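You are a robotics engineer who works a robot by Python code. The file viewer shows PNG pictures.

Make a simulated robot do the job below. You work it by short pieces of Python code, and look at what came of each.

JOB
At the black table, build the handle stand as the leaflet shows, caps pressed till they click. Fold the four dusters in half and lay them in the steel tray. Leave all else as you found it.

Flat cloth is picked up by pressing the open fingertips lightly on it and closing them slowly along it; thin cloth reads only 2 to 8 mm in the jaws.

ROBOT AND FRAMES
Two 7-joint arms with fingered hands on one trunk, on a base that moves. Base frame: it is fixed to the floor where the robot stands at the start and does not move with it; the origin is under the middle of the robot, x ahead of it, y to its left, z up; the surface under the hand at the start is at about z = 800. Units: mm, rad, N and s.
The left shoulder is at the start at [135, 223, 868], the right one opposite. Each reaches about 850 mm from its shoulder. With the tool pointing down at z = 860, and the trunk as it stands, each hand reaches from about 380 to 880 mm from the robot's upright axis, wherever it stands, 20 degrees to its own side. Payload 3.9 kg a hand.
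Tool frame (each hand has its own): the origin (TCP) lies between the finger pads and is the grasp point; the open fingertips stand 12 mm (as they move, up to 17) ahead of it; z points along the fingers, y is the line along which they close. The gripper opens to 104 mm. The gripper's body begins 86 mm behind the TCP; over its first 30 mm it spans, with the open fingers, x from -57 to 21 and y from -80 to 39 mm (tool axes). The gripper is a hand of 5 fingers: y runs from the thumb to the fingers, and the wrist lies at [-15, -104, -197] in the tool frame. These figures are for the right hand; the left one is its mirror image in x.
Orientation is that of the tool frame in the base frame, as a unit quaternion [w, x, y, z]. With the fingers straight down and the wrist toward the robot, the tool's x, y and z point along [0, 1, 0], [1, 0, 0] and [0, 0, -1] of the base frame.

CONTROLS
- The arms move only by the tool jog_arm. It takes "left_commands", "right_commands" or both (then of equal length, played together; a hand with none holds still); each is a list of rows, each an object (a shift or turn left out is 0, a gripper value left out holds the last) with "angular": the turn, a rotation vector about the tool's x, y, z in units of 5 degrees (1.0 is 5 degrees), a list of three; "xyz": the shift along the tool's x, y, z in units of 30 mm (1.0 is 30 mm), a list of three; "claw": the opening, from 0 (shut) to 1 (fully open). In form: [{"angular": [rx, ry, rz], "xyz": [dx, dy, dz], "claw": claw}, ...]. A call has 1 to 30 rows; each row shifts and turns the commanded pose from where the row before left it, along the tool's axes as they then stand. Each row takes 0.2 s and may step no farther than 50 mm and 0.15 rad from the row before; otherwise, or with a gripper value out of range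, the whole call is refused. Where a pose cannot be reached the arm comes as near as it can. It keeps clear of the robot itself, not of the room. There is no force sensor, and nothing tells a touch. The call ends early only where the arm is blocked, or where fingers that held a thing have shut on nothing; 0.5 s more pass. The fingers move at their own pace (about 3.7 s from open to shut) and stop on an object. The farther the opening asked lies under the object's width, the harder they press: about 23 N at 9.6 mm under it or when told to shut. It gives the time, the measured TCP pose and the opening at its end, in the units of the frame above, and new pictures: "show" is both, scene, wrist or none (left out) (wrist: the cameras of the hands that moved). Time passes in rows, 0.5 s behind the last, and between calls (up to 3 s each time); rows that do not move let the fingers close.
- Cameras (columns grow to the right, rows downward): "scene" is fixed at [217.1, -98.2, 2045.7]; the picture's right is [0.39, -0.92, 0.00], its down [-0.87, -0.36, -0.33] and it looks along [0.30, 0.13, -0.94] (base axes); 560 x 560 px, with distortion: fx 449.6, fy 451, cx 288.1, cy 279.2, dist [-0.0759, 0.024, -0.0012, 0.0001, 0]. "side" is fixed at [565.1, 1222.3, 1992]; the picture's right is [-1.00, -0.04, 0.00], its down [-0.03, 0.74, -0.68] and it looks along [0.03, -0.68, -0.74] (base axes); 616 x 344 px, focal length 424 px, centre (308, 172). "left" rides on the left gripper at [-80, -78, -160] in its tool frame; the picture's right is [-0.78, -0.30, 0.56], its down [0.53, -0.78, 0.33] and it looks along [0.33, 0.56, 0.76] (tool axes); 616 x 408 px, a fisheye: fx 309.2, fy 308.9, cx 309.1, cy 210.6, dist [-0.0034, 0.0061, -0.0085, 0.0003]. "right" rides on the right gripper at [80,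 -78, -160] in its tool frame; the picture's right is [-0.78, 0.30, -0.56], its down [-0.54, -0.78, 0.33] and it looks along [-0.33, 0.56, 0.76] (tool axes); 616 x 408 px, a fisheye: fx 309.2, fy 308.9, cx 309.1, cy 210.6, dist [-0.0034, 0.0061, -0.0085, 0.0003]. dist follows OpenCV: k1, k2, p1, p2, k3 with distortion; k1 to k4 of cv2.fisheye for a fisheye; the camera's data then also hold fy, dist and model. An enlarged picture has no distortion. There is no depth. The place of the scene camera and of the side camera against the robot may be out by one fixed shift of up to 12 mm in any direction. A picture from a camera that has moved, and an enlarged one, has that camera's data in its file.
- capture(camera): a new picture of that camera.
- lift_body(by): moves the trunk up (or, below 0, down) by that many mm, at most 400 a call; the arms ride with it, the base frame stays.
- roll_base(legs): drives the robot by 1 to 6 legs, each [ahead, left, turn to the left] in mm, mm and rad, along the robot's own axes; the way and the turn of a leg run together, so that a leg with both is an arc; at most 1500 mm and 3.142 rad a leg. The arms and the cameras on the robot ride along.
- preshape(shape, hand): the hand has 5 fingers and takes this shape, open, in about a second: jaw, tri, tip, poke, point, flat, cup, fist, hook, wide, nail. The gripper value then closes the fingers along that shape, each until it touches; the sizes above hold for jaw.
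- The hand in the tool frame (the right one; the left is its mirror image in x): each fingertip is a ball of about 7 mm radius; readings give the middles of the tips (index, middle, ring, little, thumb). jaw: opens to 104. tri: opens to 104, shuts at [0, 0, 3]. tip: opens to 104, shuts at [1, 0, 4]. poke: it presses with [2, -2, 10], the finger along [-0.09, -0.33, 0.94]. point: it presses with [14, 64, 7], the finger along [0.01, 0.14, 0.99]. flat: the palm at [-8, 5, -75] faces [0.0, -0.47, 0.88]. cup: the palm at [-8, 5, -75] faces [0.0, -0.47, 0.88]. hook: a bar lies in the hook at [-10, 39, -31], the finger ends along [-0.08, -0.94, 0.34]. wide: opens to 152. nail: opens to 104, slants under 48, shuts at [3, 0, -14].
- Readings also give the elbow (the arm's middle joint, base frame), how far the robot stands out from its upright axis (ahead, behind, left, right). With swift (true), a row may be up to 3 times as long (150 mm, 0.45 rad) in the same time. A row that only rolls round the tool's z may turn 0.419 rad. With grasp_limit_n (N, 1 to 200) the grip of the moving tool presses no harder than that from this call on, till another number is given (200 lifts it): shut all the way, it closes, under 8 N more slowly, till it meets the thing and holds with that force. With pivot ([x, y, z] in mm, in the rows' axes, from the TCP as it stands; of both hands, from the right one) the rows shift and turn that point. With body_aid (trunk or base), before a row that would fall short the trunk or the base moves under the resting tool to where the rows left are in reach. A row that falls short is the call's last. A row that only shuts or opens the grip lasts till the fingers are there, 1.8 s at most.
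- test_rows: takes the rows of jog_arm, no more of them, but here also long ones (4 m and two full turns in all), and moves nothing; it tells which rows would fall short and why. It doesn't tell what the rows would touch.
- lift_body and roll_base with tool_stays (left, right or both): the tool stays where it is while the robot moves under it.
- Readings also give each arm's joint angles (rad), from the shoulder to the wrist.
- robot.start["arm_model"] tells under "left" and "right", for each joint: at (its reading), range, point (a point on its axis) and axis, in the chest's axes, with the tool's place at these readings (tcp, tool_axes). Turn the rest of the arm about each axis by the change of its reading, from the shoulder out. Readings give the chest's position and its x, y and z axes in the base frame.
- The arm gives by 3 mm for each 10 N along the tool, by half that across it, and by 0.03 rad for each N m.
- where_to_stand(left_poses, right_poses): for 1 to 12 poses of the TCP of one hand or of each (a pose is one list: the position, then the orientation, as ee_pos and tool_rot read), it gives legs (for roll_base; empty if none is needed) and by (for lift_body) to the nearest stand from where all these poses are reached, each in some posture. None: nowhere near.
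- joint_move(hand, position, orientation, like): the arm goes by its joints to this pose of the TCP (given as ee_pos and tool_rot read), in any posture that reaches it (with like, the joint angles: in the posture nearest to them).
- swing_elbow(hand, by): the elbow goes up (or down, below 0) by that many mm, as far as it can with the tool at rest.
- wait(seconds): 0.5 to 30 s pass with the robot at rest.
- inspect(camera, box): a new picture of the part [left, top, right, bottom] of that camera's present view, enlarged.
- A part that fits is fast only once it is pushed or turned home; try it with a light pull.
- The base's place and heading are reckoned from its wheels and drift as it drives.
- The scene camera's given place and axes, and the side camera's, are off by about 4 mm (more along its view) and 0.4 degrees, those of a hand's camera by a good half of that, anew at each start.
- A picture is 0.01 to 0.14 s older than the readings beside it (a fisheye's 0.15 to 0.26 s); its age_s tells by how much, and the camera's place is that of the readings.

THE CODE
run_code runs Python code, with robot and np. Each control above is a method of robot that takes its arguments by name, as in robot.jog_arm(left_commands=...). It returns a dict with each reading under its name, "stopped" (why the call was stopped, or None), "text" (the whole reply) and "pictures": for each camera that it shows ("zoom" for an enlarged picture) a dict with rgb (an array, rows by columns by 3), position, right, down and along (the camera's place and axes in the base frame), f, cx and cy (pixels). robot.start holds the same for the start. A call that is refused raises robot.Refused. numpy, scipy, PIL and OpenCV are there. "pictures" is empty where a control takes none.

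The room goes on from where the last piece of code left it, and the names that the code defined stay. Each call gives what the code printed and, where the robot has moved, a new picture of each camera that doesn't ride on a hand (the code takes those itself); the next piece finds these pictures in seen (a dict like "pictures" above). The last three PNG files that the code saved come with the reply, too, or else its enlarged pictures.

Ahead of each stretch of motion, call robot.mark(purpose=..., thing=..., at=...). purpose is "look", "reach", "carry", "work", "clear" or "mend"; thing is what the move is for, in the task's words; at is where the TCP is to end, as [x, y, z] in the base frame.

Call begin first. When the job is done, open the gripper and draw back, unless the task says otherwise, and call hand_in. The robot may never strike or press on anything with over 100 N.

Request:
begin()

```text
The code runs in /workdir/runs/start0.
clock: 0.0
left_ee_pos: [410.7, 258.8, 1013.2]
left_tool_rot: [0.0, 0.707, 0.707, 0.0]
left_opening: 103.6
left_shape: jaw
left_fingertips: [[-6.1, 57.8, 2.8], [10.5, 59.1, 4.4], [28.3, 61.1, -0.4], [42.9, 56.7, -18.4], [0.0, -58.5, 3.0]]
left_joint angles: [2.848, 1.023, -1.194, 1.953, 1.869, -2.012, 1.014]
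left_elbow: [257.0, 493.0, 1009.0]
right_ee_pos: [512.8, -106.8, 1053.0]
right_tool_rot: [-0.001, 0.707, 0.707, -0.001]
right_opening: 103.6
right_shape: jaw
right_fingertips: [[7.2, 58.0, 2.8], [-11.0, 58.2, 4.1], [-28.1, 58.7, -0.3], [-42.8, 56.2, -19.5], [0.2, -58.9, 1.9]]
right_joint angles: [2.815, 0.504, -1.314, 1.539, -1.454, 1.894, -2.072]
right_elbow: [341.0, -364.0, 1080.0]
trunk travel left (down, up): [-29.0, 362.0]
robot x, y, heading: [1.2, 0.8, 0.001]
stands out: [590.0, 460.0, 570.0, 440.0]
chest position: [101.4, 0.7, 884.5]
chest axes: [[0.8948, -0.0003, -0.4465], [0.0, 1.0, -0.0008], [0.4465, 0.0007, 0.8948]]
at 0 s; pictures: scene, side
```

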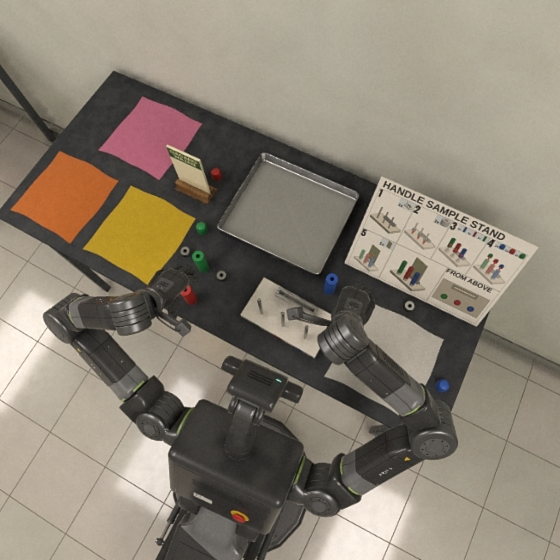

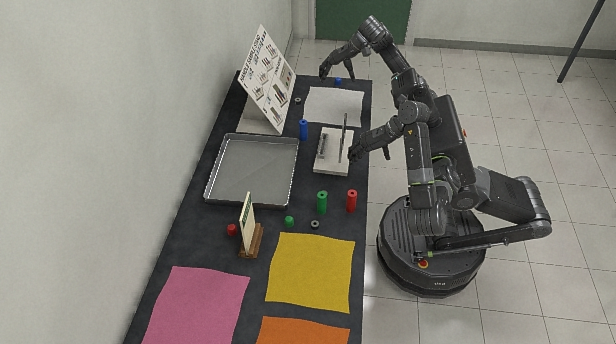

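```python
import cv2, json
from PIL import Image
print(robot.start.keys())
print(robot.start['arm_model'])
def save(pic,name):
    Image.fromarray(pic['rgb']).save(name)
r=robot.inspect(camera='scene',box=[340,165,545,330]); p=r['pictures']['zoom']; print({k:v for k,v in p.items() if k!='rgb'}, p['rgb'].shape)
save(p,'leaf.png')
r=robot.inspect(camera='scene',box=[230,260,350,370]); save(r['pictures']['zoom'],'base.png')
r=robot.inspect(camera='scene',box=[150,130,260,320]); save(r['pictures']['zoom'],'parts.png')
```

```text
dict_keys(['stopped', 'text', 'clock', 'left_ee_pos', 'left_tool_rot', 'left_opening', 'left_shape', 'left_fingertips', 'left_joint angles', 'left_elbow', 'right_ee_pos', 'right_tool_rot', 'right_opening', 'right_shape', 'right_fingertips', 'right_joint angles', 'right_elbow', 'trunk travel left (down, up)', 'robot x, y, heading', 'stands out', 'chest position', 'chest axes', 'pictures', 'arm_model'])
{'left': {'at': [2.84768, 1.02276, -1.19415, 1.9532, 1.86872, -2.01202, 1.01456], 'range': [[-1.15192, 2.96706], [-0.40143, 2.56563], [-2.56563, 2.56563], [0.03491, 2.51327], [-2.86234, 2.86234], [-2.00713, 2.00713], [-3.00197, 3.00197]], 'point': [[37.1, 152.8, -0.2], [37.0, 222.4, -0.1], [51.7, 306.2, 49.0], [83.4, 492.2, 180.9], [68.6, 430.0, 256.3], [33.4, 272.0, 383.1], [82.7, 272.1, 358.7]], 'axis': [[0.0004, -1.0, -0.0007], [-0.958, -0.0005, 0.2867], [-0.149, -0.8533, -0.4997], [0.9809, -0.1913, 0.0341], [0.1713, 0.7685, -0.6165], [-0.3757, -0.5276, -0.7619], [-0.8967, -0.0007, 0.4426]], 'slides': [False, False, False, False, False, False, False], 'tcp': [215.4, 257.2, 253.9], 'tool_axes': [[-0.0004, 1.0, 0.0007], [0.8931, 0.0001, 0.4498], [0.4498, 0.0008, -0.8931]]}, 'right': {'at': [2.81469, 0.5037, -1.31511, 1.53973, -1.45438, 1.89368, -2.07083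], 'range': [[-1.15192, 2.96706], [-0.40143, 2.56563], [-2.56563, 2.56563], [0.03491, 2.51327], [-2.86234, 2.86234], [-2.00713, 2.00713], [-3.00197, 3.00197]], 'point': [[37.2, -154.2, -0.4], [37.2, -223.7, -0.4], [64.6, -271.2, 81.1], [126.7, -365.1, 281.9], [124.3, -294.8, 351.4], [107.3, -123.9, 464.3], [156.6, -123.8, 439.9]], 'axis': [[0.0004, -1.0, -0.0007], [0.948, 0.0006, -0.3182], [0.2789, -0.4832, 0.8299], [-0.956, -0.222, 0.1919], [-0.0828, 0.8314, 0.5494], [-0.3906, 0.4801, -0.7854], [0.8957, 0.0013, -0.4446]], 'slides': [False, False, False, False, False, False, False], 'tcp': [289.0, -108.5, 334.7], 'tool_axes': [[-0.0009, 1.0, 0.0012], [0.8942, 0.0002, 0.4477], [0.4477, 0.0015, -0.8942]]}}
{'position': array([ 217.1,  -98.2, 2045.7]), 'right': array([ 0.3863, -0.9224,  0.    ]), 'down': array([-0.871 , -0.3648, -0.329 ]), 'along': array([ 0.3034,  0.1271, -0.9443]), 'f': 1187.9, 'cx': -137.3, 'cy': 365.2, 'age_s': 0.119} (560, 560, 3)
at 0 s; pictures: leaf.png, base.png, parts.png
```

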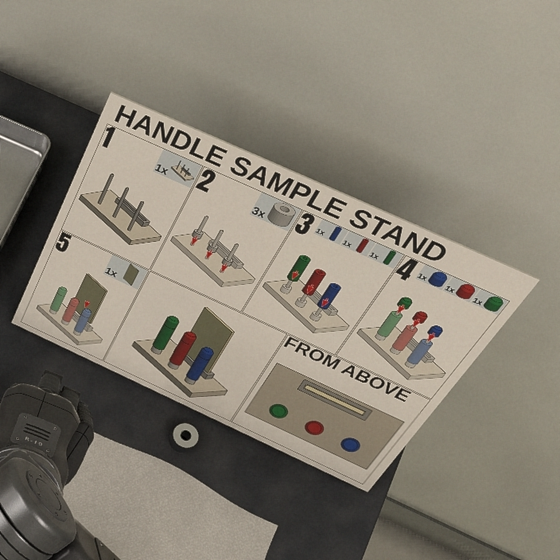

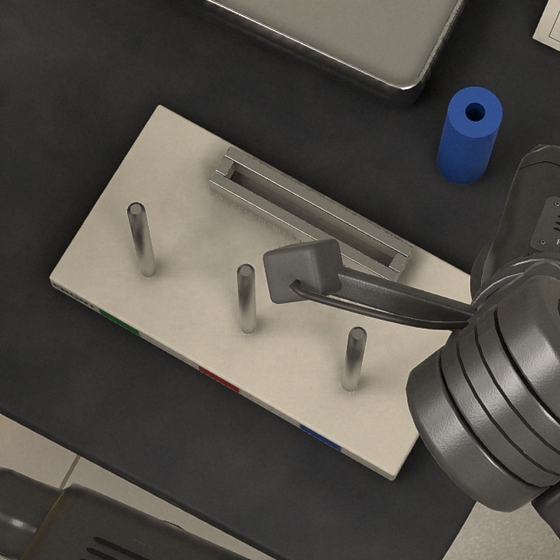

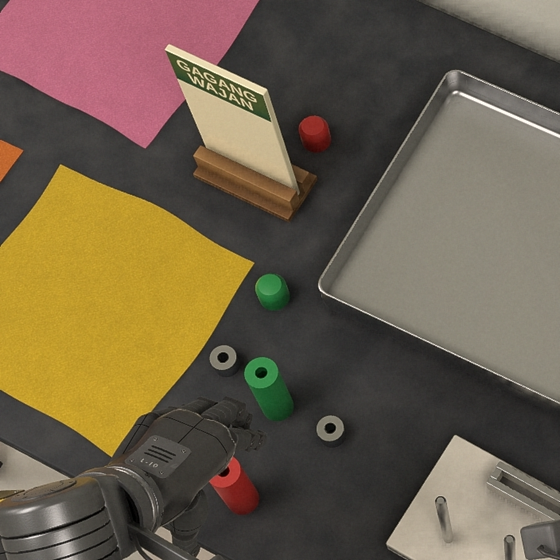

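```python
def z(cam,box,name):
    r=robot.inspect(camera=cam,box=box); p=r['pictures']['zoom']; save(p,name); return p
z('scene',[355,190,455,290],'a.png')
z('scene',[430,220,530,320],'b.png')
z('scene',[345,225,445,325],'c.png')
```

```text
at 0 s; pictures: a.png, b.png, c.png
```

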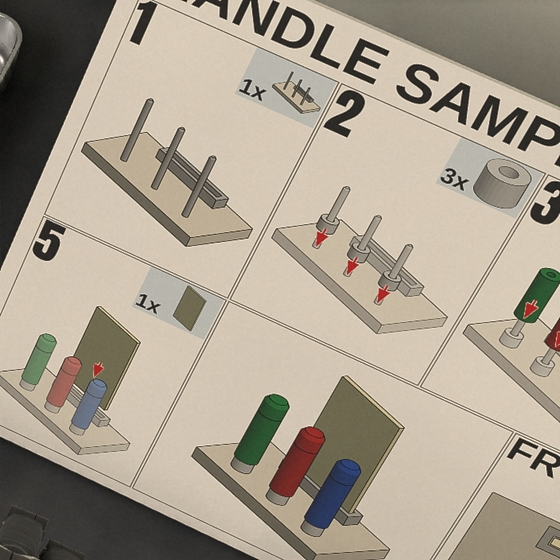

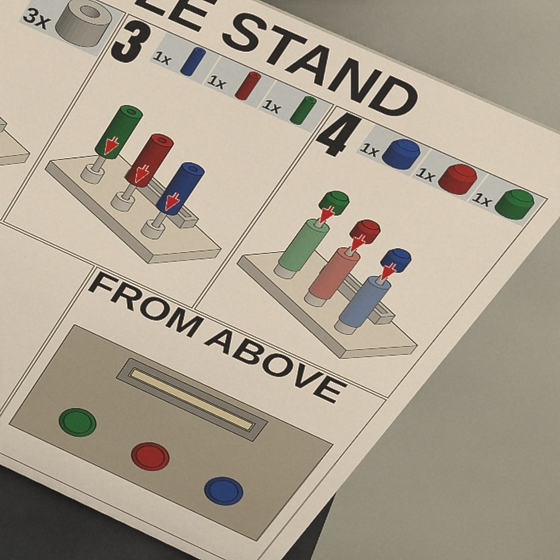

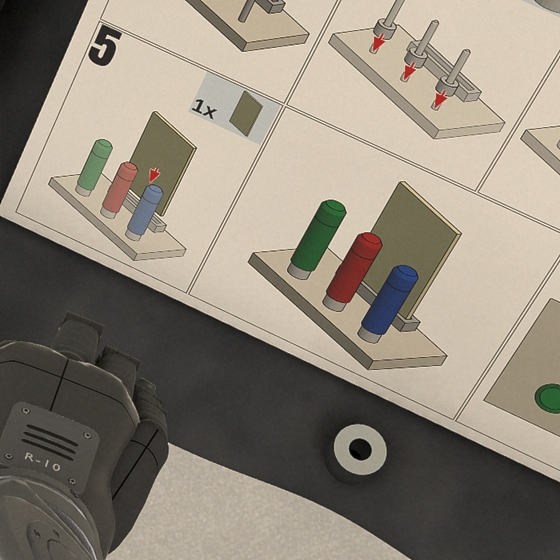

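```python
z('side',[210,160,390,270],'a.png')
z('side',[270,65,390,185],'b.png')
r=robot.capture(camera='left'); pl=r['pictures']['left']; r=robot.capture(camera='right'); pr=r['pictures']['right']
Image.fromarray(np.vstack([pl['rgb'],pr['rgb']])).save('c.png')
for p in (pl,pr): print({k:v for k,v in p.items() if k!='rgb'})
for k,p in robot.start['pictures'].items(): print({k:v for k,v in p.items() if k!='rgb'})
```

```text
{'position': array([ 332. ,  178.3, 1173. ]), 'right': array([-0.2945, -0.7771, -0.5563]), 'down': array([-0.7777,  0.5333, -0.333 ]), 'along': array([ 0.5554,  0.3345, -0.7614]), 'f': 309.2, 'cx': 309.1, 'cy': 210.6, 'fy': 308.9, 'dist': array([-0.0034,  0.0061, -0.0085,  0.0003]), 'model': 'fisheye', 'age_s': 0.218}
{'position': array([ 435.5,  -26.5, 1212.5]), 'right': array([ 0.2986, -0.7757,  0.5561]), 'down': array([-0.7764, -0.5362, -0.331 ]), 'along': array([ 0.555 , -0.3329, -0.7623]), 'f': 309.2, 'cx': 309.1, 'cy': 210.6, 'fy': 308.9, 'dist': array([-0.0034,  0.0061, -0.0085,  0.0003]), 'model': 'fisheye', 'age_s': 0.204}
{'position': array([ 217.1,  -98.2, 2045.7]), 'right': array([ 0.3863, -0.9224,  0.    ]), 'down': array([-0.871 , -0.3648, -0.329 ]), 'along': array([ 0.3034,  0.1271, -0.9443]), 'f': 449.6, 'cx': 288.1, 'cy': 279.2, 'fy': 451.0, 'dist': array([-0.0759,  0.024 , -0.0012,  0.0001,  0.    ]), 'model': 'radial', 'age_s': 0.119}
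{'position': array([ 435.5,  -26.5, 1212.5]), 'right': array([ 0.2986, -0.7757,  0.5561]), 'down': array([-0.7764, -0.5362, -0.331 ]), 'along': array([ 0.555 , -0.3329, -0.7623]), 'f': 309.2, 'cx': 309.1, 'cy': 210.6, 'fy': 308.9, 'dist': array([-0.0034,  0.0061, -0.0085,  0.0003]), 'model': 'fisheye', 'age_s': 0.204}
{'position': array([ 332. ,  178.3, 1173. ]), 'right': array([-0.2945, -0.7771, -0.5563]), 'down': array([-0.7777,  0.5333, -0.333 ]), 'along': array([ 0.5554,  0.3345, -0.7614]), 'f': 309.2, 'cx': 309.1, 'cy': 210.6, 'fy': 308.9, 'dist': array([-0.0034,  0.0061, -0.0085,  0.0003]), 'model': 'fisheye', 'age_s': 0.218}
{'position': array([ 565.1, 1222.3, 1992. ]), 'right': array([-0.999 , -0.0438,  0.    ]), 'down': array([-0.0322,  0.7357, -0.6766]), 'along': array([ 0.0296, -0.6759, -0.7364]), 'f': 424.4, 'cx': 308.0, 'cy': 172.0, 'age_s': 0.1}
at 0 s; pictures: a.png, b.png, c.png
```

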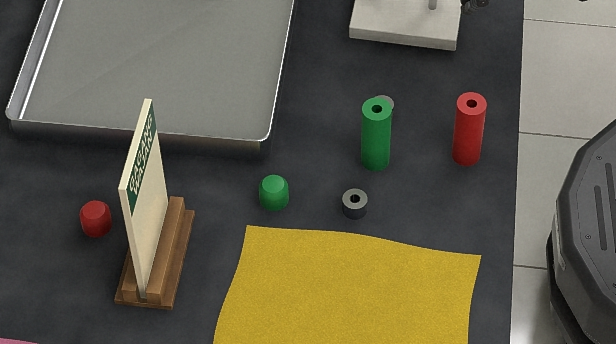

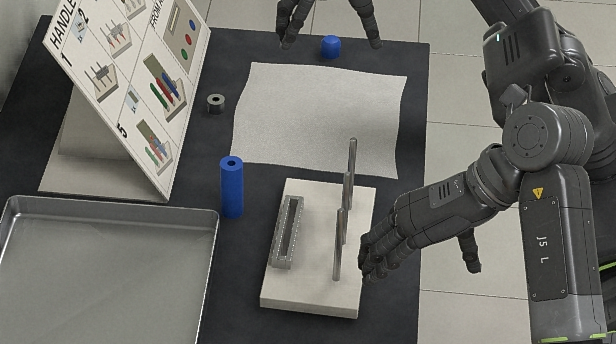

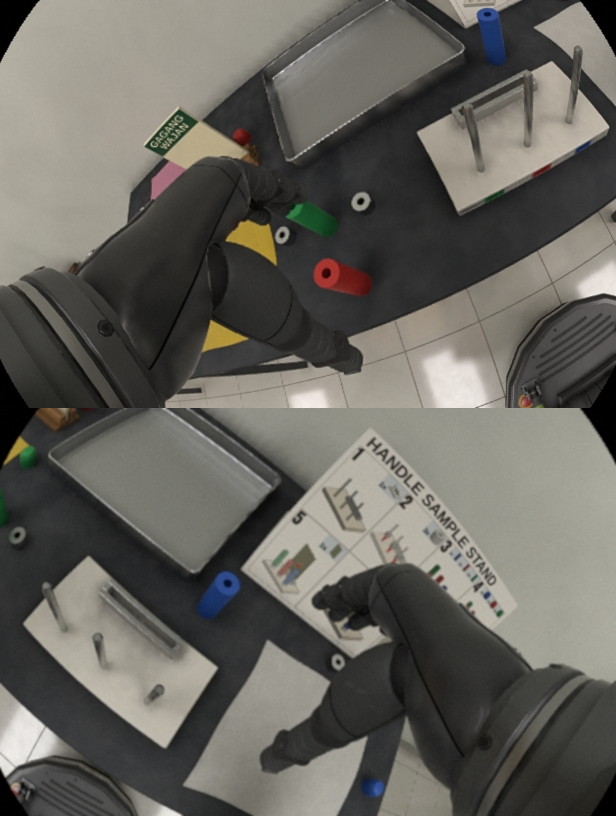

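```python
from scipy.spatial.transform import Rotation as Rot
from scipy.optimize import least_squares
np.set_printoptions(precision=2,suppress=True,linewidth=160)
def camR(p): return np.array([p['right'],p['down'],p['along']],float)
def ray(p,u,v):
    fx=p['f']; fy=p.get('fy',fx)
    K=np.array([[fx,0,p['cx']],[0,fy,p['cy']],[0,0,1.]])
    m=p.get('model')
    pt=np.array([[[u,v]]],float)
    if m=='fisheye':
        xd=(u-p['cx'])/fx; yd=(v-p['cy'])/fy; td=np.hypot(xd,yd); k=p['dist']; t=td
        for _ in range(20): t=td/(1+k[0]*t**2+k[1]*t**4+k[2]*t**6+k[3]*t**8)
        d=np.array([xd/max(td,1e-9)*np.sin(t),yd/max(td,1e-9)*np.sin(t),np.cos(t)])
    elif m=='radial':
        x=cv2.undistortPoints(pt,K,np.array(p['dist'],float))[0,0]; d=np.array([x[0],x[1],1])
    else: d=np.array([(u-p['cx'])/fx,(v-p['cy'])/fy,1])
    d=camR(p).T@d
    return np.array(p['position'],float),d/np.linalg.norm(d)
def proj(p,P):
    P=np.atleast_2d(np.array(P,float)); c=(P-p['position'])@camR(p).T
    fx=p['f']; fy=p.get('fy',fx); m=p.get('model')
    if m=='fisheye':
        r=np.hypot(c[:,0],c[:,1]); t=np.arctan2(r,c[:,2]); k=p['dist']; td=t*(1+k[0]*t**2+k[1]*t**4+k[2]*t**6+k[3]*t**8)
        x=c[:,0]/np.maximum(r,1e-9)*td; y=c[:,1]/np.maximum(r,1e-9)*td
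    else:
        x=c[:,0]/c[:,2]; y=c[:,1]/c[:,2]
        if m=='radial':
            k1,k2,p1,p2,k3=p['dist']; r2=x*x+y*y; s=1+k1*r2+k2*r2**2+k3*r2**3
            x,y=x*s+2*p1*x*y+p2*(r2+2*x*x), y*s+p1*(r2+2*y*y)+2*p2*x*y
    o=np.stack([fx*x+p['cx'],fy*y+p['cy']],1)
    return o[0] if len(o)==1 else o
def onz(p,u,v,zz):
    o,d=ray(p,u,v); return o+d*(zz-o[2])/d[2]
def tri(obs):
    A=np.zeros((3,3));b=np.zeros(3);rs=[ray(*o) for o in obs]
    for o,d in rs:
        M=np.eye(3)-np.outer(d,d);A+=M;b+=M@o
    X=np.linalg.solve(A,b)
    return X,np.array([np.linalg.norm(np.cross(X-o,d)) for o,d in rs])
def look(cam,P,half_mm,pic=None):
    pic=pic or robot.capture(camera=cam)['pictures'][cam]
    u,v=proj(pic,P); dist=np.linalg.norm(np.array(P)-pic['position']); h=half_mm/dist*pic['f']
    H,W=pic['rgb'].shape[:2]; a=W/H
    box=[max(0,u-h*a),max(0,v-h),min(W,u+h*a),min(H,v+h)]
    return robot.inspect(camera=cam,box=[int(round(b)) for b in box])['pictures']['zoom']
S0=robot.start['pictures']['scene']; D0=robot.start['pictures']['side']; L0=pl; R0=pr
for n,(u,v) in dict(pinG=(259,300),base=(285,320),green=(199,256),red=(188,292),blue=(331,277),sp1=(221,275),sp2=(185,251),sp3=(410,305),capG=(201,227),capR=(216,173),capB=(443,384),card=(193,190),tray=(289,213),yel=(140,235),ora=(65,197),pink=(151,137),grey=(385,370)).items():
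    print(n,onz(S0,u,v,800))
zl=look('left',[490,0,850],110,L0); save(zl,'a.png')
zr=look('right',[490,0,850],110,R0); save(zr,'b.png')
zd=look('side',[490,0,850],110,D0); save(zd,'c.png')
```

```text
pinG [526.33 122.51 800.  ]
base [500.83  30.24 800.  ]
green [581.82 344.11 800.  ]
red [468.13 323.51 800.  ]
blue [672.36 -44.28 800.  ]
sp1 [552.93 257.01 800.  ]
sp2 [579.99 390.53 800.  ]
sp3 [ 680.78 -286.33  800.  ]
capG [669.97 381.32 800.  ]
capR [860.14 422.54 800.  ]
capB [ 501.11 -440.65  800.  ]
card [776.11 462.93 800.  ]
tray [817.96 150.48 800.  ]
yel [573.69 543.35 800.  ]
ora [597.16 835.08 800.  ]
pink [903.05 686.54 800.  ]
grey [ 476.53 -279.42  800.  ]
at 0 s; pictures: a.png, b.png, c.png
```

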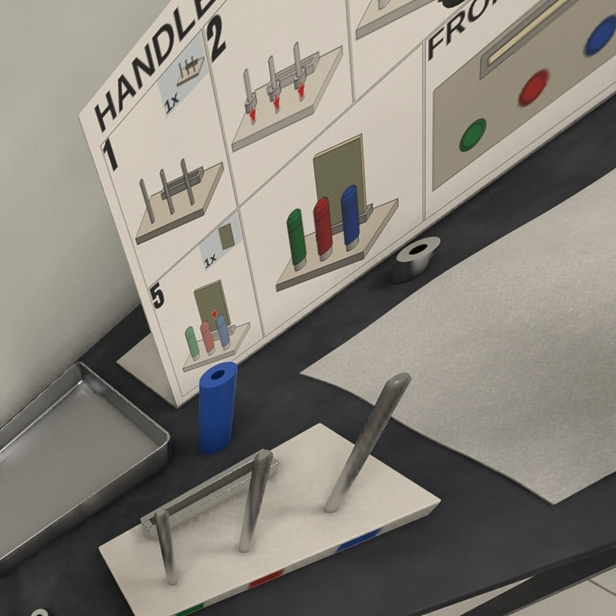

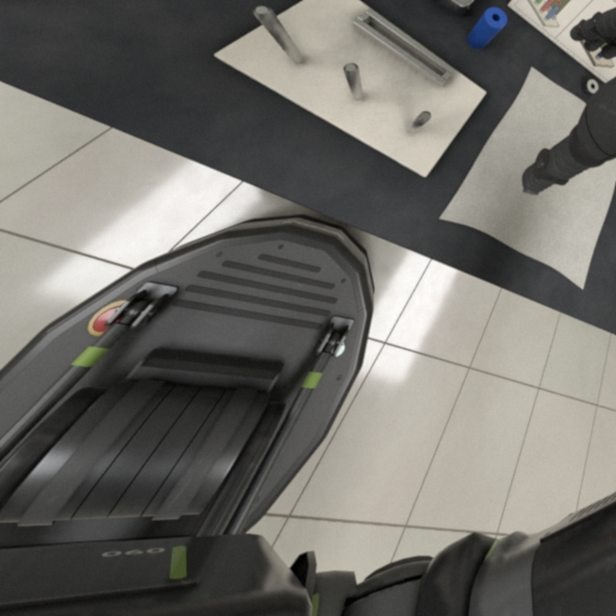

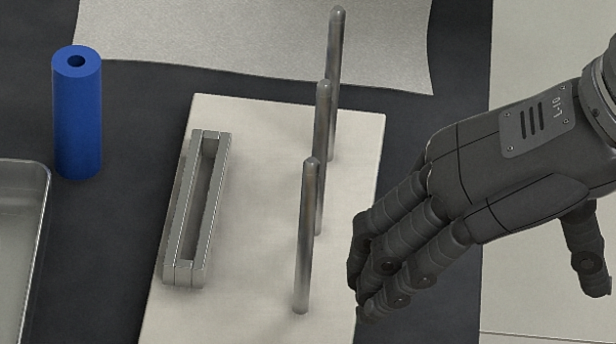

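```python
def info(p): print({k:(np.round(v,4).tolist() if isinstance(v,np.ndarray) else v) for k,v in p.items() if k!='rgb'},p['rgb'].shape)
info(zl);info(zr)
def zb(cam,box): return robot.inspect(camera=cam,box=box)['pictures']['zoom']
zl=zb('left',[440,30,600,190]); info(zl); save(zl,'a.png')
zr=zb('right',[20,150,190,320]); info(zr); save(zr,'b.png')
zs=zb('scene',[240,268,334,362]); info(zs); save(zs,'c.png')
```

```text
{'position': [332.0, 178.3, 1173.0], 'right': [-0.2945, -0.7771, -0.5563], 'down': [-0.7777, 0.5333, -0.333], 'along': [0.5554, 0.3345, -0.7614], 'f': 292.1, 'cx': -10.6, 'cy': 626.3, 'age_s': 0.218} (616, 616, 3)
{'position': [435.5, -26.5, 1212.5], 'right': [0.2986, -0.7757, 0.5561], 'down': [-0.7764, -0.5362, -0.331], 'along': [0.555, -0.3329, -0.7623], 'f': 264.6, 'cx': 567.4, 'cy': 48.3, 'age_s': 0.204} (616, 616, 3)
{'position': [332.0, 178.3, 1173.0], 'right': [-0.2945, -0.7771, -0.5563], 'down': [-0.7777, 0.5333, -0.333], 'along': [0.5554, 0.3345, -0.7614], 'f': 473.5, 'cx': -214.0, 'cy': 582.5, 'age_s': 0.218} (616, 616, 3)
{'position': [435.5, -26.5, 1212.5], 'right': [0.2986, -0.7757, 0.5561], 'down': [-0.7764, -0.5362, -0.331], 'along': [0.555, -0.3329, -0.7623], 'f': 577.1, 'cx': 850.5, 'cy': 231.3, 'age_s': 0.204} (616, 616, 3)
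{'position': [217.1, -98.2, 2045.7], 'right': [0.3863, -0.9224, 0.0], 'down': [-0.871, -0.3648, -0.329], 'along': [0.3034, 0.1271, -0.9443], 'f': 2667.9, 'cx': 286.6, 'cy': 67.0, 'age_s': 0.119} (560, 560, 3)
at 0 s; pictures: a.png, b.png, c.png
```

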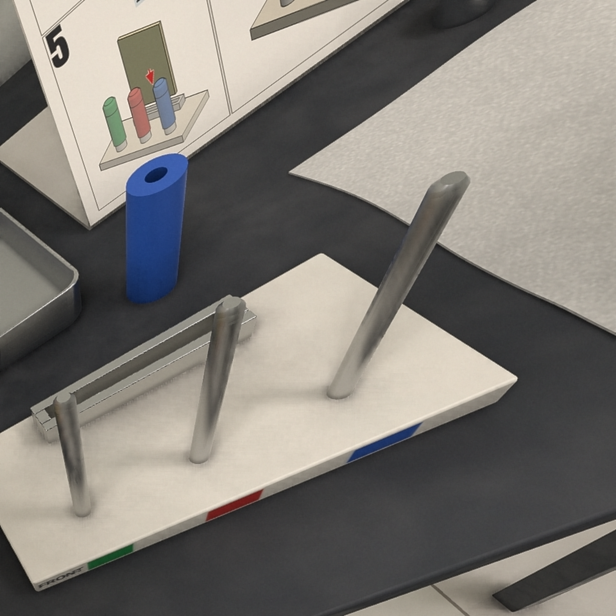

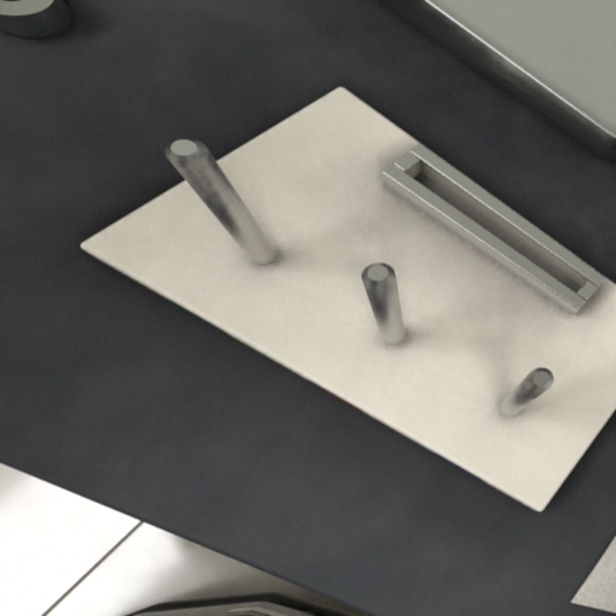

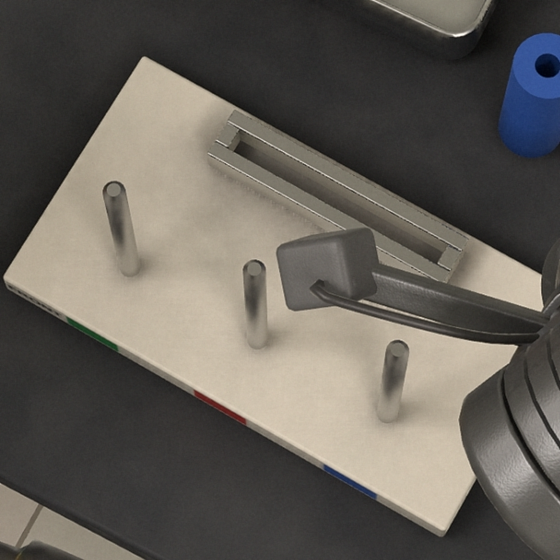

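```python
zd=look('side',[490,0,850],110,D0)
feat={
 'G':dict(l=(65,397),r=(184,148),s=(113,188),d=(311,160)),
 'R':dict(l=(231,302),r=(378,272),s=(254,267),d=(324,82)),
 'B':dict(l=(454,179),r=(541,377),s=(397,347),d=(338,9)),
 'Gb':dict(l=(82,511),r=(265,254),s=(130,268),d=(301,309)),
 'Rb':dict(l=(199,456),r=(394,335),s=(258,341)),
 'Bb':dict(l=(338,392),r=(511,407),s=(388,414)),
 'cFL':dict(l=(37,584),r=(80,245),s=(4,280)),
 'cFR':dict(l=(517,377),r=(541,512),s=(443,531),d=(385,115)),
 'cBL':dict(r=(341,87),s=(143,56)),
 'cBR':dict(l=(323,254),d=(195,93)),
}
Z=dict(l=zl,r=zr,s=zs,d=zd)
for n,f in feat.items():
    X,e=tri([(Z[k],*uv) for k,uv in f.items()]); s=f'{n} all {X} {e}'
    if 'l' in f and 'r' in f:
        X,e=tri([(Z[k],*f[k]) for k in 'lr']); s+=f'  LR {X} {e}'
    print(s)
```

```text
G all [493.75  97.66 949.5 ] [3.11 4.12 3.76 2.28]  LR [497.93  99.33 943.69] [1.59 1.59]
R all [485.33  28.73 949.71] [2.83 4.28 4.31 2.41]  LR [488.97  29.53 945.01] [1.84 1.84]
B all [476.22 -40.12 949.53] [2.48 5.18 3.95 2.61]  LR [479.34 -39.93 945.56] [2.81 2.81]
Gb all [493.48  98.23 824.81] [3.77 6.06 5.82 2.07]  LR [499.31 100.79 815.05] [2.15 2.15]
Rb all [486.78  29.05 816.63] [1.   5.39 6.25]  LR [489.55  30.08 817.74] [2.28 2.28]
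Bb all [478.39 -41.46 814.6 ] [1.2  5.14 5.85]  LR [481.06 -40.79 815.89] [2.3 2.3]
cFL all [466.91 152.56 813.91] [0.14 5.43 5.31]  LR [469.44 153.77 813.79] [2.77 2.77]
cFR all [435.88 -84.98 822.37] [2.26 5.4  5.67 3.09]  LR [439.27 -84.79 817.74] [1.99 1.99]
cBL all [584.88 127.52 844.5 ] [3.41 3.41]
cBR all [561.87 -99.23 825.28] [2.54 2.54]
at 0 s; pictures: 018_zoom.png
```

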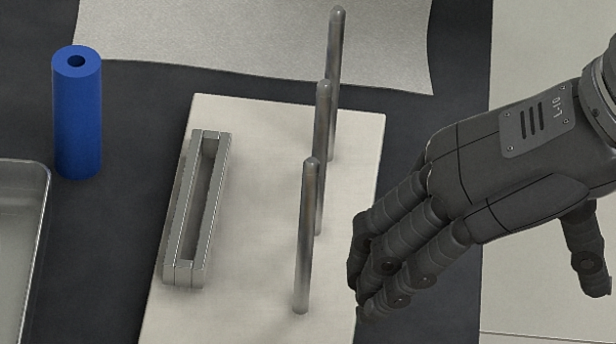

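```python
ZZ={}
ZZ['s_parts']=zb('scene',[160,215,254,309]); save(ZZ['s_parts'],'a.png')
ZZ['d_parts']=zb('side',[272,180,375,238]); save(ZZ['d_parts'],'b.png')
ZZ['l_parts']=zb('left',[265,180,385,300]); save(ZZ['l_parts'],'c.png')
ZZ['l_base']=zl;ZZ['r_base']=zr;ZZ['s_base']=zs;ZZ['d_base']=zd
```

```text
at 0 s; pictures: a.png, b.png, c.png
```

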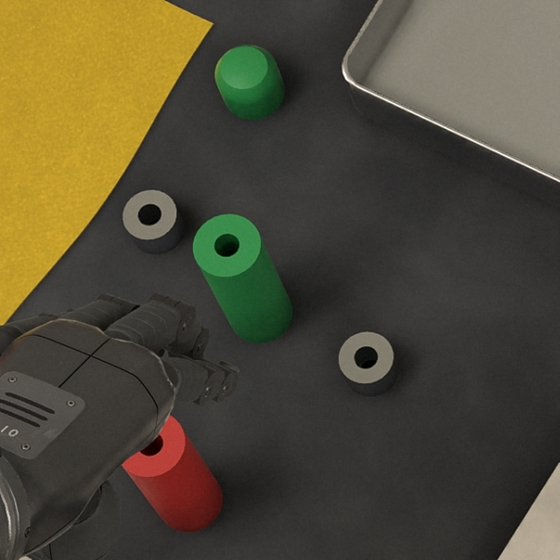

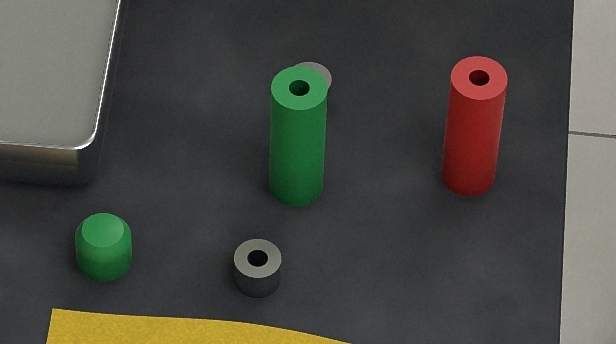

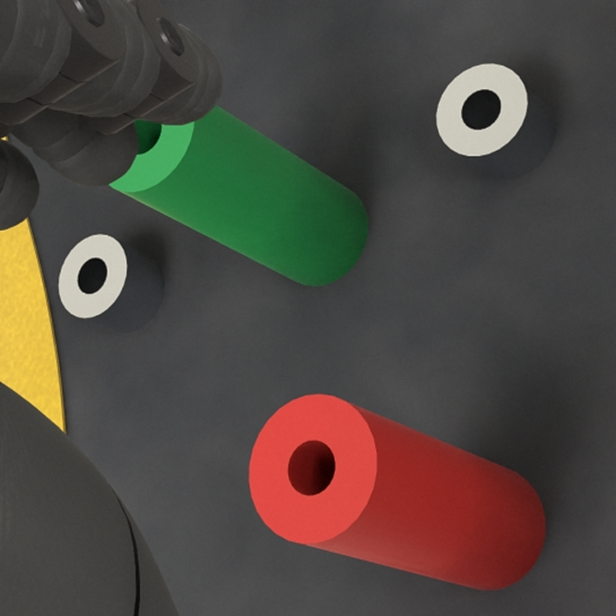

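```python
ZZ['s_card']=zb('scene',[150,128,244,222]); save(ZZ['s_card'],'a.png')
ZZ['d_card']=zb('side',[185,186,315,262]); save(ZZ['d_card'],'b.png')
ZZ['l_card']=zb('left',[135,80,275,190]); save(ZZ['l_card'],'c.png')
```

```text
at 0 s; pictures: a.png, b.png, c.png
```

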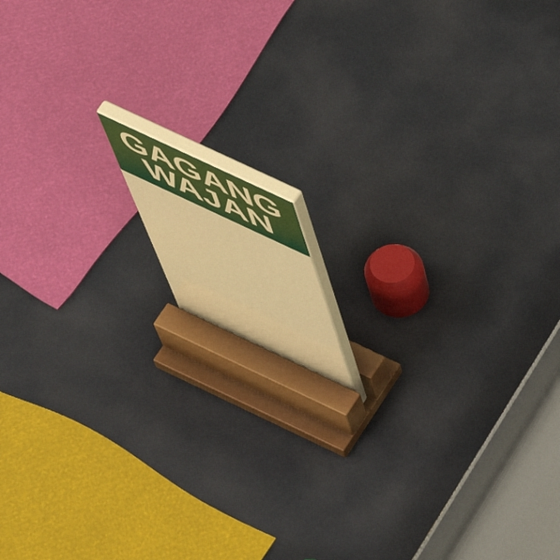

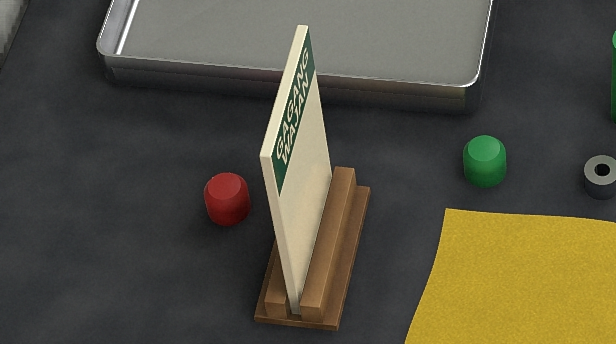

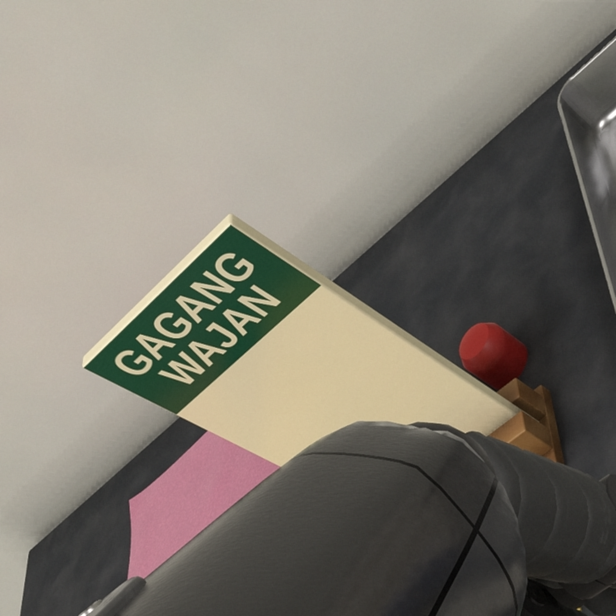

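```python
ZZ['s_right']=zb('scene',[315,262,460,407]); save(ZZ['s_right'],'a.png')
ZZ['d_right']=zb('side',[262,72,387,142]); save(ZZ['d_right'],'b.png')
ZZ['r_right']=zb('right',[170,140,410,400]); save(ZZ['r_right'],'c.png')
```

```text
at 0 s; pictures: a.png, b.png, c.png
```

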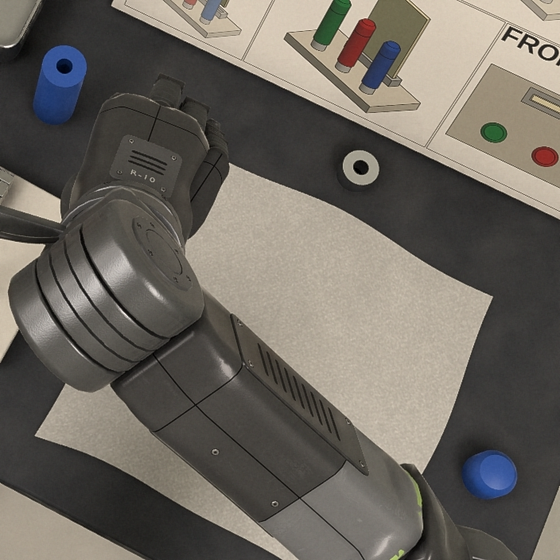

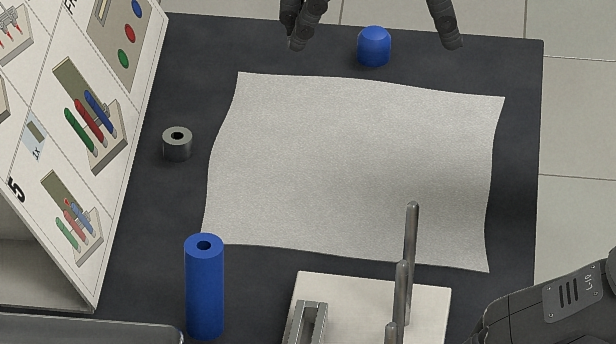

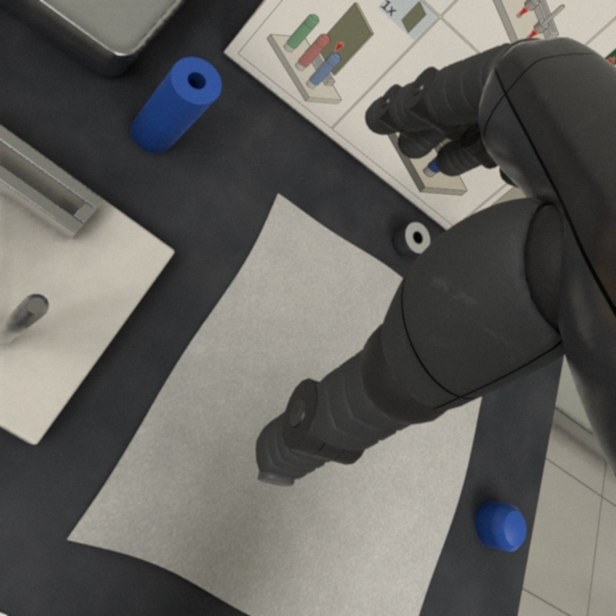

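```python
OBS=[]  # (cam, pic, name, u, v, sigma)
CAMN=dict(l='left',r='right',s='scene',d='side')
def meta(p): return {k:v for k,v in p.items() if k!='rgb'}
def add(cam,pic,d,sig=1.0):
    for n,(u,v) in d.items(): OBS.append((cam,meta(pic),n,u,v,sig))
add('left',zl,dict(G=(65,397),R=(231,301),B=(455,178),cFL=(37,584),cFR=(517,377),cBR=(323,254),hB=(156,175),gry1=(289,173),leaf=(90,226),cFRb=(503,399)),1.5)
add('right',zr,dict(G=(184,148),R=(378,272),B=(541,377),cFL=(80,245),cFR=(541,512),cBL=(341,87),slot1=(404,170),slot2=(417,159)),1.2)
add('scene',zs,dict(G=(113,188),R=(254,267),B=(397,347),cFL=(4,280),cFR=(443,531),cBL=(143,56),hB=(547,66),slot1=(228,146),slot2=(237,132)),1.2)
add('side',zd,dict(G=(311,159),R=(324,81),B=(338,8),cFR=(385,115),cBR=(195,93),hB=(76,61)),1.5)
add('scene',ZZ['s_parts'],dict(sp2=(150,214.5),sp1=(366,357),hG=(227,245),hR=(151,444),capG=(243,67),yel1=(213,23)))
add('side',ZZ['d_parts'],dict(sp2=(257.5,258),hG=(299,88),hR=(479,78),capG=(103,230),yel1=(53,309)))
add('left',ZZ['l_parts'],dict(sp2=(92.5,276),sp1=(481.5,109.5),hR=(311.5,467.5)))
add('scene',ZZ['s_card'],dict(kL=(97,110),kR=(297,201),capR=(393,265),yel1=(276,538),pink1=(57,308)))
add('side',ZZ['d_card'],dict(kL=(270,156),kR=(308,27),capR=(227,186),capG=(485,148),yel1=(446,209)))
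add('left',ZZ['l_card'],dict(kL=(83,367),kR=(233,224),capR=(479,347)),1.5)
add('scene',ZZ['s_right'],dict(hB=(64,66),sp3=(361,167),capB=(495,472),gry1=(229,164),gry2=(493,297),gry4=(35,436)))
add('side',ZZ['d_right'],dict(hB=(204,245),sp3=(177,135.5),capB=(374,34),gry2=(238,72),gry3=(505,97),gry4=(489,272),leaf=(95,311),cBR=(298,271),cFR=(451,288)))
add('right',ZZ['r_right'],dict(hB=(197,80),sp3=(417,238),gry1=(278,193),gry4=(67,540),leaf=(224,52),cBR=(174,252),cFR=(35,444),capB=(511,530)))
CAMS=['scene','side','left','right']
CORR={c:np.zeros(6) for c in CAMS}
def fix(cam,p,c=None):
    c=CORR[cam] if c is None else c
    q=dict(p); R=camR(p); U,_,Vt=np.linalg.svd(R); R=U@Vt
    q['position']=np.array(p['position'])+R.T@c[:3]
    R2=Rot.from_rotvec(c[3:]).as_matrix()@R
    q['right'],q['down'],q['along']=R2
    return q
PTS={}
EXTRA=[]  # functions of PTS giving residuals
def bundle(verbose=True):
    names=sorted({o[2] for o in OBS}); names=[n for n in names if sum(o[2]==n for o in OBS)>=2]
    obs=[o for o in OBS if o[2] in names]
    X0=[tri([(fix(o[0],o[1]),o[3],o[4]) for o in obs if o[2]==n])[0] for n in names]
    pri={'scene':[7,7,9,.006,.006,.006],'side':[7,7,9,.006,.006,.006],'left':[1.6,1.6,2.5,.0035,.0035,.0035],'right':[1.6,1.6,2.5,.0035,.0035,.0035]}
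    def f(x):
        C={c:x[6*i:6*i+6]*pri[c] for i,c in enumerate(CAMS)}; P={n:x[24+3*i:27+3*i] for i,n in enumerate(names)}
        r=[x[:24]]; cache={}
        for cam,p,n,u,v,s in obs:
            k=(cam,tuple(p['position']),p['f'],p['cx'],p['cy'])
            if k not in cache: cache[k]=fix(cam,p,C[cam])
            r.append((proj(cache[k],P[n])-(u,v))/s)
        for e in EXTRA: r.append(np.atleast_1d(e(P,C)))
        return np.concatenate(r)
    x0=np.concatenate([np.concatenate([CORR[c]/pri[c] for c in CAMS])]+X0)
    s=least_squares(f,x0,loss='soft_l1',f_scale=2.0)
    for i,c in enumerate(CAMS): CORR[c]=s.x[6*i:6*i+6]*pri[c]
    for i,n in enumerate(names): PTS[n]=s.x[24+3*i:27+3*i].copy()
    cov=np.linalg.pinv(s.jac.T@s.jac)
    if verbose:
        for c in CAMS: print(c,CORR[c][:3],np.degrees(CORR[c][3:]))
        res=f(s.x)[24:24+2*len(obs)].reshape(-1,2)
        for i,n in enumerate(names): print(n,PTS[n],'sd',np.sqrt(np.diag(cov)[24+3*i:27+3*i]),[(o[0][:2],round(float(np.hypot(*res[j])),1)) for j,o in enumerate(obs) if o[2]==n])
def samez(names,s): return lambda P,C: (np.array([P[n][2] for n in names])-np.mean([P[n][2] for n in names]))/s
EXTRA+= [samez(['G','R','B'],.2),samez(['sp1','sp2','sp3'],.2),samez(['hG','hR','hB'],.2),samez(['capG','capR','capB'],.5),samez(['cFL','cFR','cBL','cBR'],.3),samez(['gry1','gry2','gry4','yel1'],.5)]
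bundle()
```

```text
scene [1.15 1.63 0.52] [-0.39  0.12  0.15]
side [ 0.27  1.17 -5.59] [ 0.18  0.1  -0.07]
left [ 0.17 -1.55  3.06] [-0.03 -0.11 -0.02]
right [-0.59  0.87 -4.23] [ 0.09 -0.07  0.19]
B [477.97 -38.3  947.65] sd [1.86 1.53 2.59] [('le', 2.0), ('ri', 0.9), ('sc', 1.1), ('si', 0.3)]
G [495.33 100.29 947.62] sd [1.87 1.36 2.59] [('le', 0.8), ('ri', 0.7), ('sc', 1.1), ('si', 0.6)]
R [486.99  31.07 947.64] sd [1.85 1.38 2.59] [('le', 0.2), ('ri', 0.3), ('sc', 0.2), ('si', 0.5)]
cBL [595.34 137.9  819.78] sd [2.3  1.55 3.18] [('ri', 0.5), ('sc', 0.4)]
cBR [565.14 -99.91 819.77] sd [2.22 1.88 3.17] [('le', 0.6), ('si', 0.2), ('si', 0.6), ('ri', 0.2)]
cFL [466.92 153.2  819.82] sd [1.91 1.5  3.18] [('le', 0.9), ('ri', 1.1), ('sc', 0.5)]
cFR [437.59 -83.2  819.82] sd [1.87 1.73 3.16] [('le', 1.5), ('ri', 1.2), ('sc', 1.1), ('si', 0.3), ('si', 0.6), ('ri', 0.3)]
capB [ 500.06 -431.56  826.9 ] sd [2.29 3.4  3.17] [('sc', 0.6), ('si', 0.7), ('ri', 1.2)]
capG [669.02 378.94 827.39] sd [2.56 2.17 3.14] [('sc', 0.7), ('si', 0.5), ('si', 0.8)]
capR [856.16 420.5  826.8 ] sd [3.39 2.48 3.17] [('sc', 1.0), ('si', 0.2), ('le', 2.3)]
gry1 [ 653.54 -155.92  799.69] sd [2.78 2.29 3.31] [('le', 1.2), ('sc', 43.6), ('ri', 2.4)]
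gry2 [ 628.64 -402.24  800.1 ] sd [2.7  3.28 3.3 ] [('sc', 0.2), ('si', 0.4)]
gry4 [ 402.06 -127.12  800.11] sd [1.89 1.93 3.29] [('sc', 0.6), ('si', 0.3), ('ri', 0.4)]
hB [641.93 -48.58 889.61] sd [2.4  1.66 2.81] [('le', 0.5), ('sc', 0.6), ('si', 0.3), ('sc', 0.4), ('si', 0.4), ('ri', 0.9)]
hG [559.87 320.07 889.54] sd [2.14 1.88 2.81] [('sc', 0.3), ('si', 0.3)]
hR [457.96 308.16 889.54] sd [1.85 1.77 2.81] [('sc', 1.3), ('si', 0.6), ('le', 0.4)]
kL [789.38 514.38 997.68] sd [3.04 2.76 2.52] [('sc', 0.6), ('si', 0.8), ('le', 0.1)]
kR [781.05 405.34 996.38] sd [2.95 2.3  2.51] [('sc', 1.2), ('si', 1.0), ('le', 1.0)]
leaf [735.12 -60.93 803.95] sd [2.91 1.91 3.4 ] [('le', 1.2), ('si', 0.8), ('ri', 0.1)]
slot1 [563.18  78.66 840.24] sd [2.97 2.01 7.31] [('ri', 0.3), ('sc', 0.3)]
slot2 [569.83  76.46 846.16] sd [3.   1.96 7.09] [('ri', 0.3), ('sc', 0.3)]
sp1 [553.93 255.25 819.64] sd [2.13 1.65 3.14] [('sc', 0.4), ('le', 0.2)]
sp2 [580.63 388.56 819.62] sd [2.26 2.15 3.13] [('sc', 0.6), ('si', 0.4), ('le', 0.4)]
sp3 [ 678.82 -278.77  819.63] sd [2.74 2.65 3.14] [('sc', 0.3), ('si', 0.1), ('ri', 0.3)]
yel1 [695.95 415.65 800.18] sd [2.7  2.32 3.26] [('sc', 0.6), ('si', 0.5), ('sc', 0.3), ('si', 0.1)]
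at 0 s; pictures: none, as the robot has not moved
```

```python
OBS[:]=[o for o in OBS if not(o[0]=='scene' and o[2]=='gry1')]
bundle(False)
def oz(cam,p,u,v,zz): return onz(fix(cam,p),u,v,zz)
def dist2(cam,p,a,b,zz): return np.linalg.norm(oz(cam,p,*a,zz)-oz(cam,p,*b,zz))
p=ZZ['l_parts']
print('spacer OD',dist2('left',p,(436.5,115),(527,104),820),'ID',dist2('left',p,(462,112),(501,107),820))
print('handle OD',dist2('left',p,(249.5,472),(377,463),890),'ID',dist2('left',p,(288,469),(335,466),890))
p=ZZ['s_parts']; print('cap top',dist2('scene',p,(219,67),(268,67),827),'cap OD',dist2('scene',p,(217,92),(285,85),808))
print('pin',dist2('right',zr,(361,277),(395,277),944),'flat',dist2('right',zr,(367,272),(389,272),947.6))
print('slot in', [oz('right',zr,*q,840) for q in [(404,170),(417,159),(577,291),(587,281)]])
print('slot in s', [oz('scene',zs,*q,840) for q in [(232,149),(240,134),(437,262),(445,246)]])
ZZ['s_l1']=zb('scene',[0,85,215,300]); save(ZZ['s_l1'],'a.png')
ZZ['s_tray']=zb('scene',[210,135,365,290]); save(ZZ['s_tray'],'b.png')
ZZ['d_tray']=zb('side',[170,120,340,215]); save(ZZ['d_tray'],'c.png')
for q in [(0,212),(113,71),(405,428),(108,289)]: print(q,oz('scene',S0,*q,800),oz('scene',S0,*q,0))
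```

```text
spacer OD 26.943984150225557 ID 11.605940839046598
handle OD 31.79566826563827 ID 11.733219452590918
cap top 24.96993079918725 cap OD 35.05549949461411
pin 9.966343081198444 flat 6.375011566338267
slot in [array([562.79,  78.97, 840.  ]), array([572.04,  78.32, 840.  ]), array([549.24, -33.33, 840.  ]), array([557.66, -34.92, 840.  ])]
slot in s [array([562.48,  76.35, 840.  ]), array([570.84,  75.8 , 840.  ]), array([548.76, -33.86, 840.  ]), array([557.42, -34.43, 840.  ])]
(0, 212) [ 474.11 1013.71  800.  ] [ 639.63 1728.31    0.  ]
(113, 71) [1111.99  968.98  800.  ] [1687.13 1654.86    0.  ]
(405, 428) [ 357.97 -375.96  800.  ] [ 448.89 -553.78    0.  ]
(108, 289) [388.55 552.36 800.  ] [499.11 970.7    0.  ]
at 0 s; pictures: a.png, b.png, c.png
```

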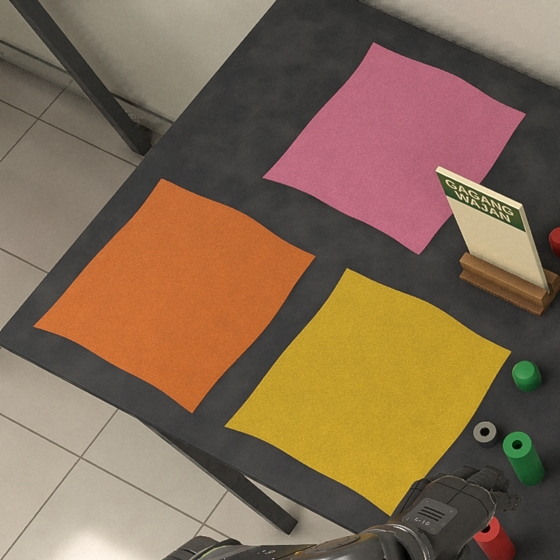

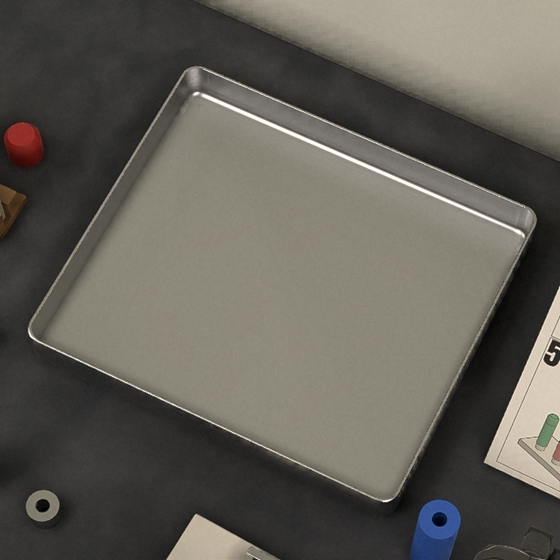

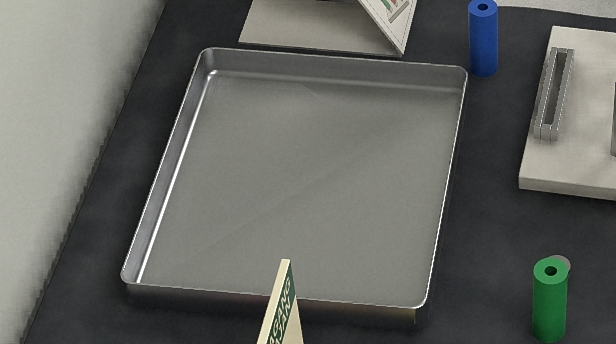

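```python
p=ZZ['s_l1']
DUST={}
for n,cs in dict(orange=[(34,327),(161,179),(316,257),(194,413)],yellow=[(225,427),(346,268),(511,352),(391,516)],pink=[(262,178),(374,42),(526,114),(419,254)]).items():
    c=np.array([oz('scene',p,*q,801) for q in cs]); DUST[n]=c; print(n,c[:,:2].round(0).tolist(),np.linalg.norm(c-np.roll(c,1,0),axis=1))
print('grey',[PTS[k].round(0) for k in ['gry1','gry2','gry4']],oz('side',ZZ['d_right'],505,97,801))
for a,b in [((192,67),(467,68)),((29,338),(424,306)),((192,67),(123,280)),((536,212),(204,49)),((392,502),(466,68))]:
    print(tri([(fix('scene',ZZ['s_tray']),*a),(fix('side',ZZ['d_tray']),*b)]))
print('leg foot',oz('scene',p,292,533,0),'table corner',oz('scene',p,-5,343,800),oz('scene',p,120,410,800),oz('scene',p,410,548,800))
print('table right', oz('side',ZZ['d_right'],543,41,800),oz('side',ZZ['d_right'],535,285,800),oz('side',ZZ['d_right'],168,13,800))
print('leaflet top',tri([(fix('scene',S0),381,177),(fix('side',D0),237,79)]),tri([(fix('scene',S0),538,247),(fix('side',D0),261,25)]))
print('leaflet bottom',oz('scene',S0,477,326,803))
AM=robot.start['arm_model']
def fk(side,q,chest=None,full=False):
    a=AM[side]; R=np.eye(3); t=np.zeros(3); pts=[]; axs=[]
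    for i in range(7):
        pt=R@np.array(a['point'][i])+t; ax=R@np.array(a['axis'][i]); ax/=np.linalg.norm(ax); pts.append(pt); axs.append(ax)
        Ri=Rot.from_rotvec(ax*(q[i]-a['at'][i])).as_matrix(); R=Ri@R; t=Ri@(t-pt)+pt
    P=R@np.array(a['tcp'])+t; T=R@np.array(a['tool_axes']).T
    cp,cR=chest
    if full: return cp+cR@P,cR@T,np.array(pts)@cR.T+cp,np.array(axs)@cR.T
    return cp+cR@P,cR@T
def chest_of(r): return np.array(r['chest position']),np.array(r['chest axes']).T
ST=robot.start
for s in ('left','right'):
    P,T,pts,axs=fk(s,ST[s+'_joint angles'],chest_of(ST),True); print(P,T,pts,sep='\n')
```

```text
orange [[493.0, 985.0], [743.0, 958.0], [719.0, 709.0], [470.0, 735.0]] [250.56 251.49 250.67 250.66]
yellow [[468.0, 690.0], [720.0, 665.0], [695.0, 416.0], [446.0, 449.0]] [242.8  252.62 250.85 250.55]
pink [[796.0, 836.0], [1051.0, 809.0], [1024.0, 559.0], [774.0, 589.0]] [248.16 255.85 250.91 251.23]
grey [array([ 653., -154.,  801.]), array([ 628., -402.,  801.]), array([ 402., -127.,  801.])] [ 376.58 -373.26  801.  ]
(array([ 706.83,  228.91, 1117.66]), array([81.59, 81.59]))
(array([678.69, 325.22, 836.42]), array([0.6, 0.6]))
(array([972.03, 307.45, 838.82]), array([0.22, 0.22]))
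(array([951.1 , -22.45, 840.17]), array([0.36, 0.36]))
(array([658.96,  -5.98, 838.15]), array([0.52, 0.52]))
leg foot [489.08 960.42   0.  ] table corner [ 455.16 1017.38  800.  ] [438.12 821.54 800.  ] [420.1  409.22 800.  ]
table right [ 335.67 -464.93  800.  ] [ 362.99 -112.45  800.  ] [ 700.61 -496.44  800.  ]
leaflet top (array([ 884.31,  -73.83, 1065.53]), array([3.24, 3.24])) (array([ 849.85, -491.48, 1058.67]), array([2.33, 2.33]))
leaflet bottom [ 701.9  -480.49  803.  ]
[ 407.41  258.08 1015.43]
[[ 0.  1.  0.]
 [ 1. -0. -0.]
 [-0.  0. -1.]]
[[ 134.51  153.49  867.63]
 [ 134.46  223.09  867.71]
 [ 169.51  306.93  905.01]
 [ 256.71  493.05 1008.73]
 [ 277.11  430.94 1082.89]
 [ 302.21  273.09 1212.27]
 [ 335.43  273.14 1168.43]]
[ 509.23 -107.77 1055.51]
[[-0.  1.  0.]
 [ 1.  0.  0.]
 [ 0.  0. -1.]]
[[ 134.51 -153.51  867.66]
 [ 134.51 -223.01  867.71]
 [ 195.39 -270.49  928.45]
 [ 340.53 -364.33 1080.51]
 [ 369.36 -294.08 1143.84]
 [ 404.48 -123.25 1252.59]
 [ 437.71 -123.12 1208.75]]
at 0 s; pictures: none, as the robot has not moved
```

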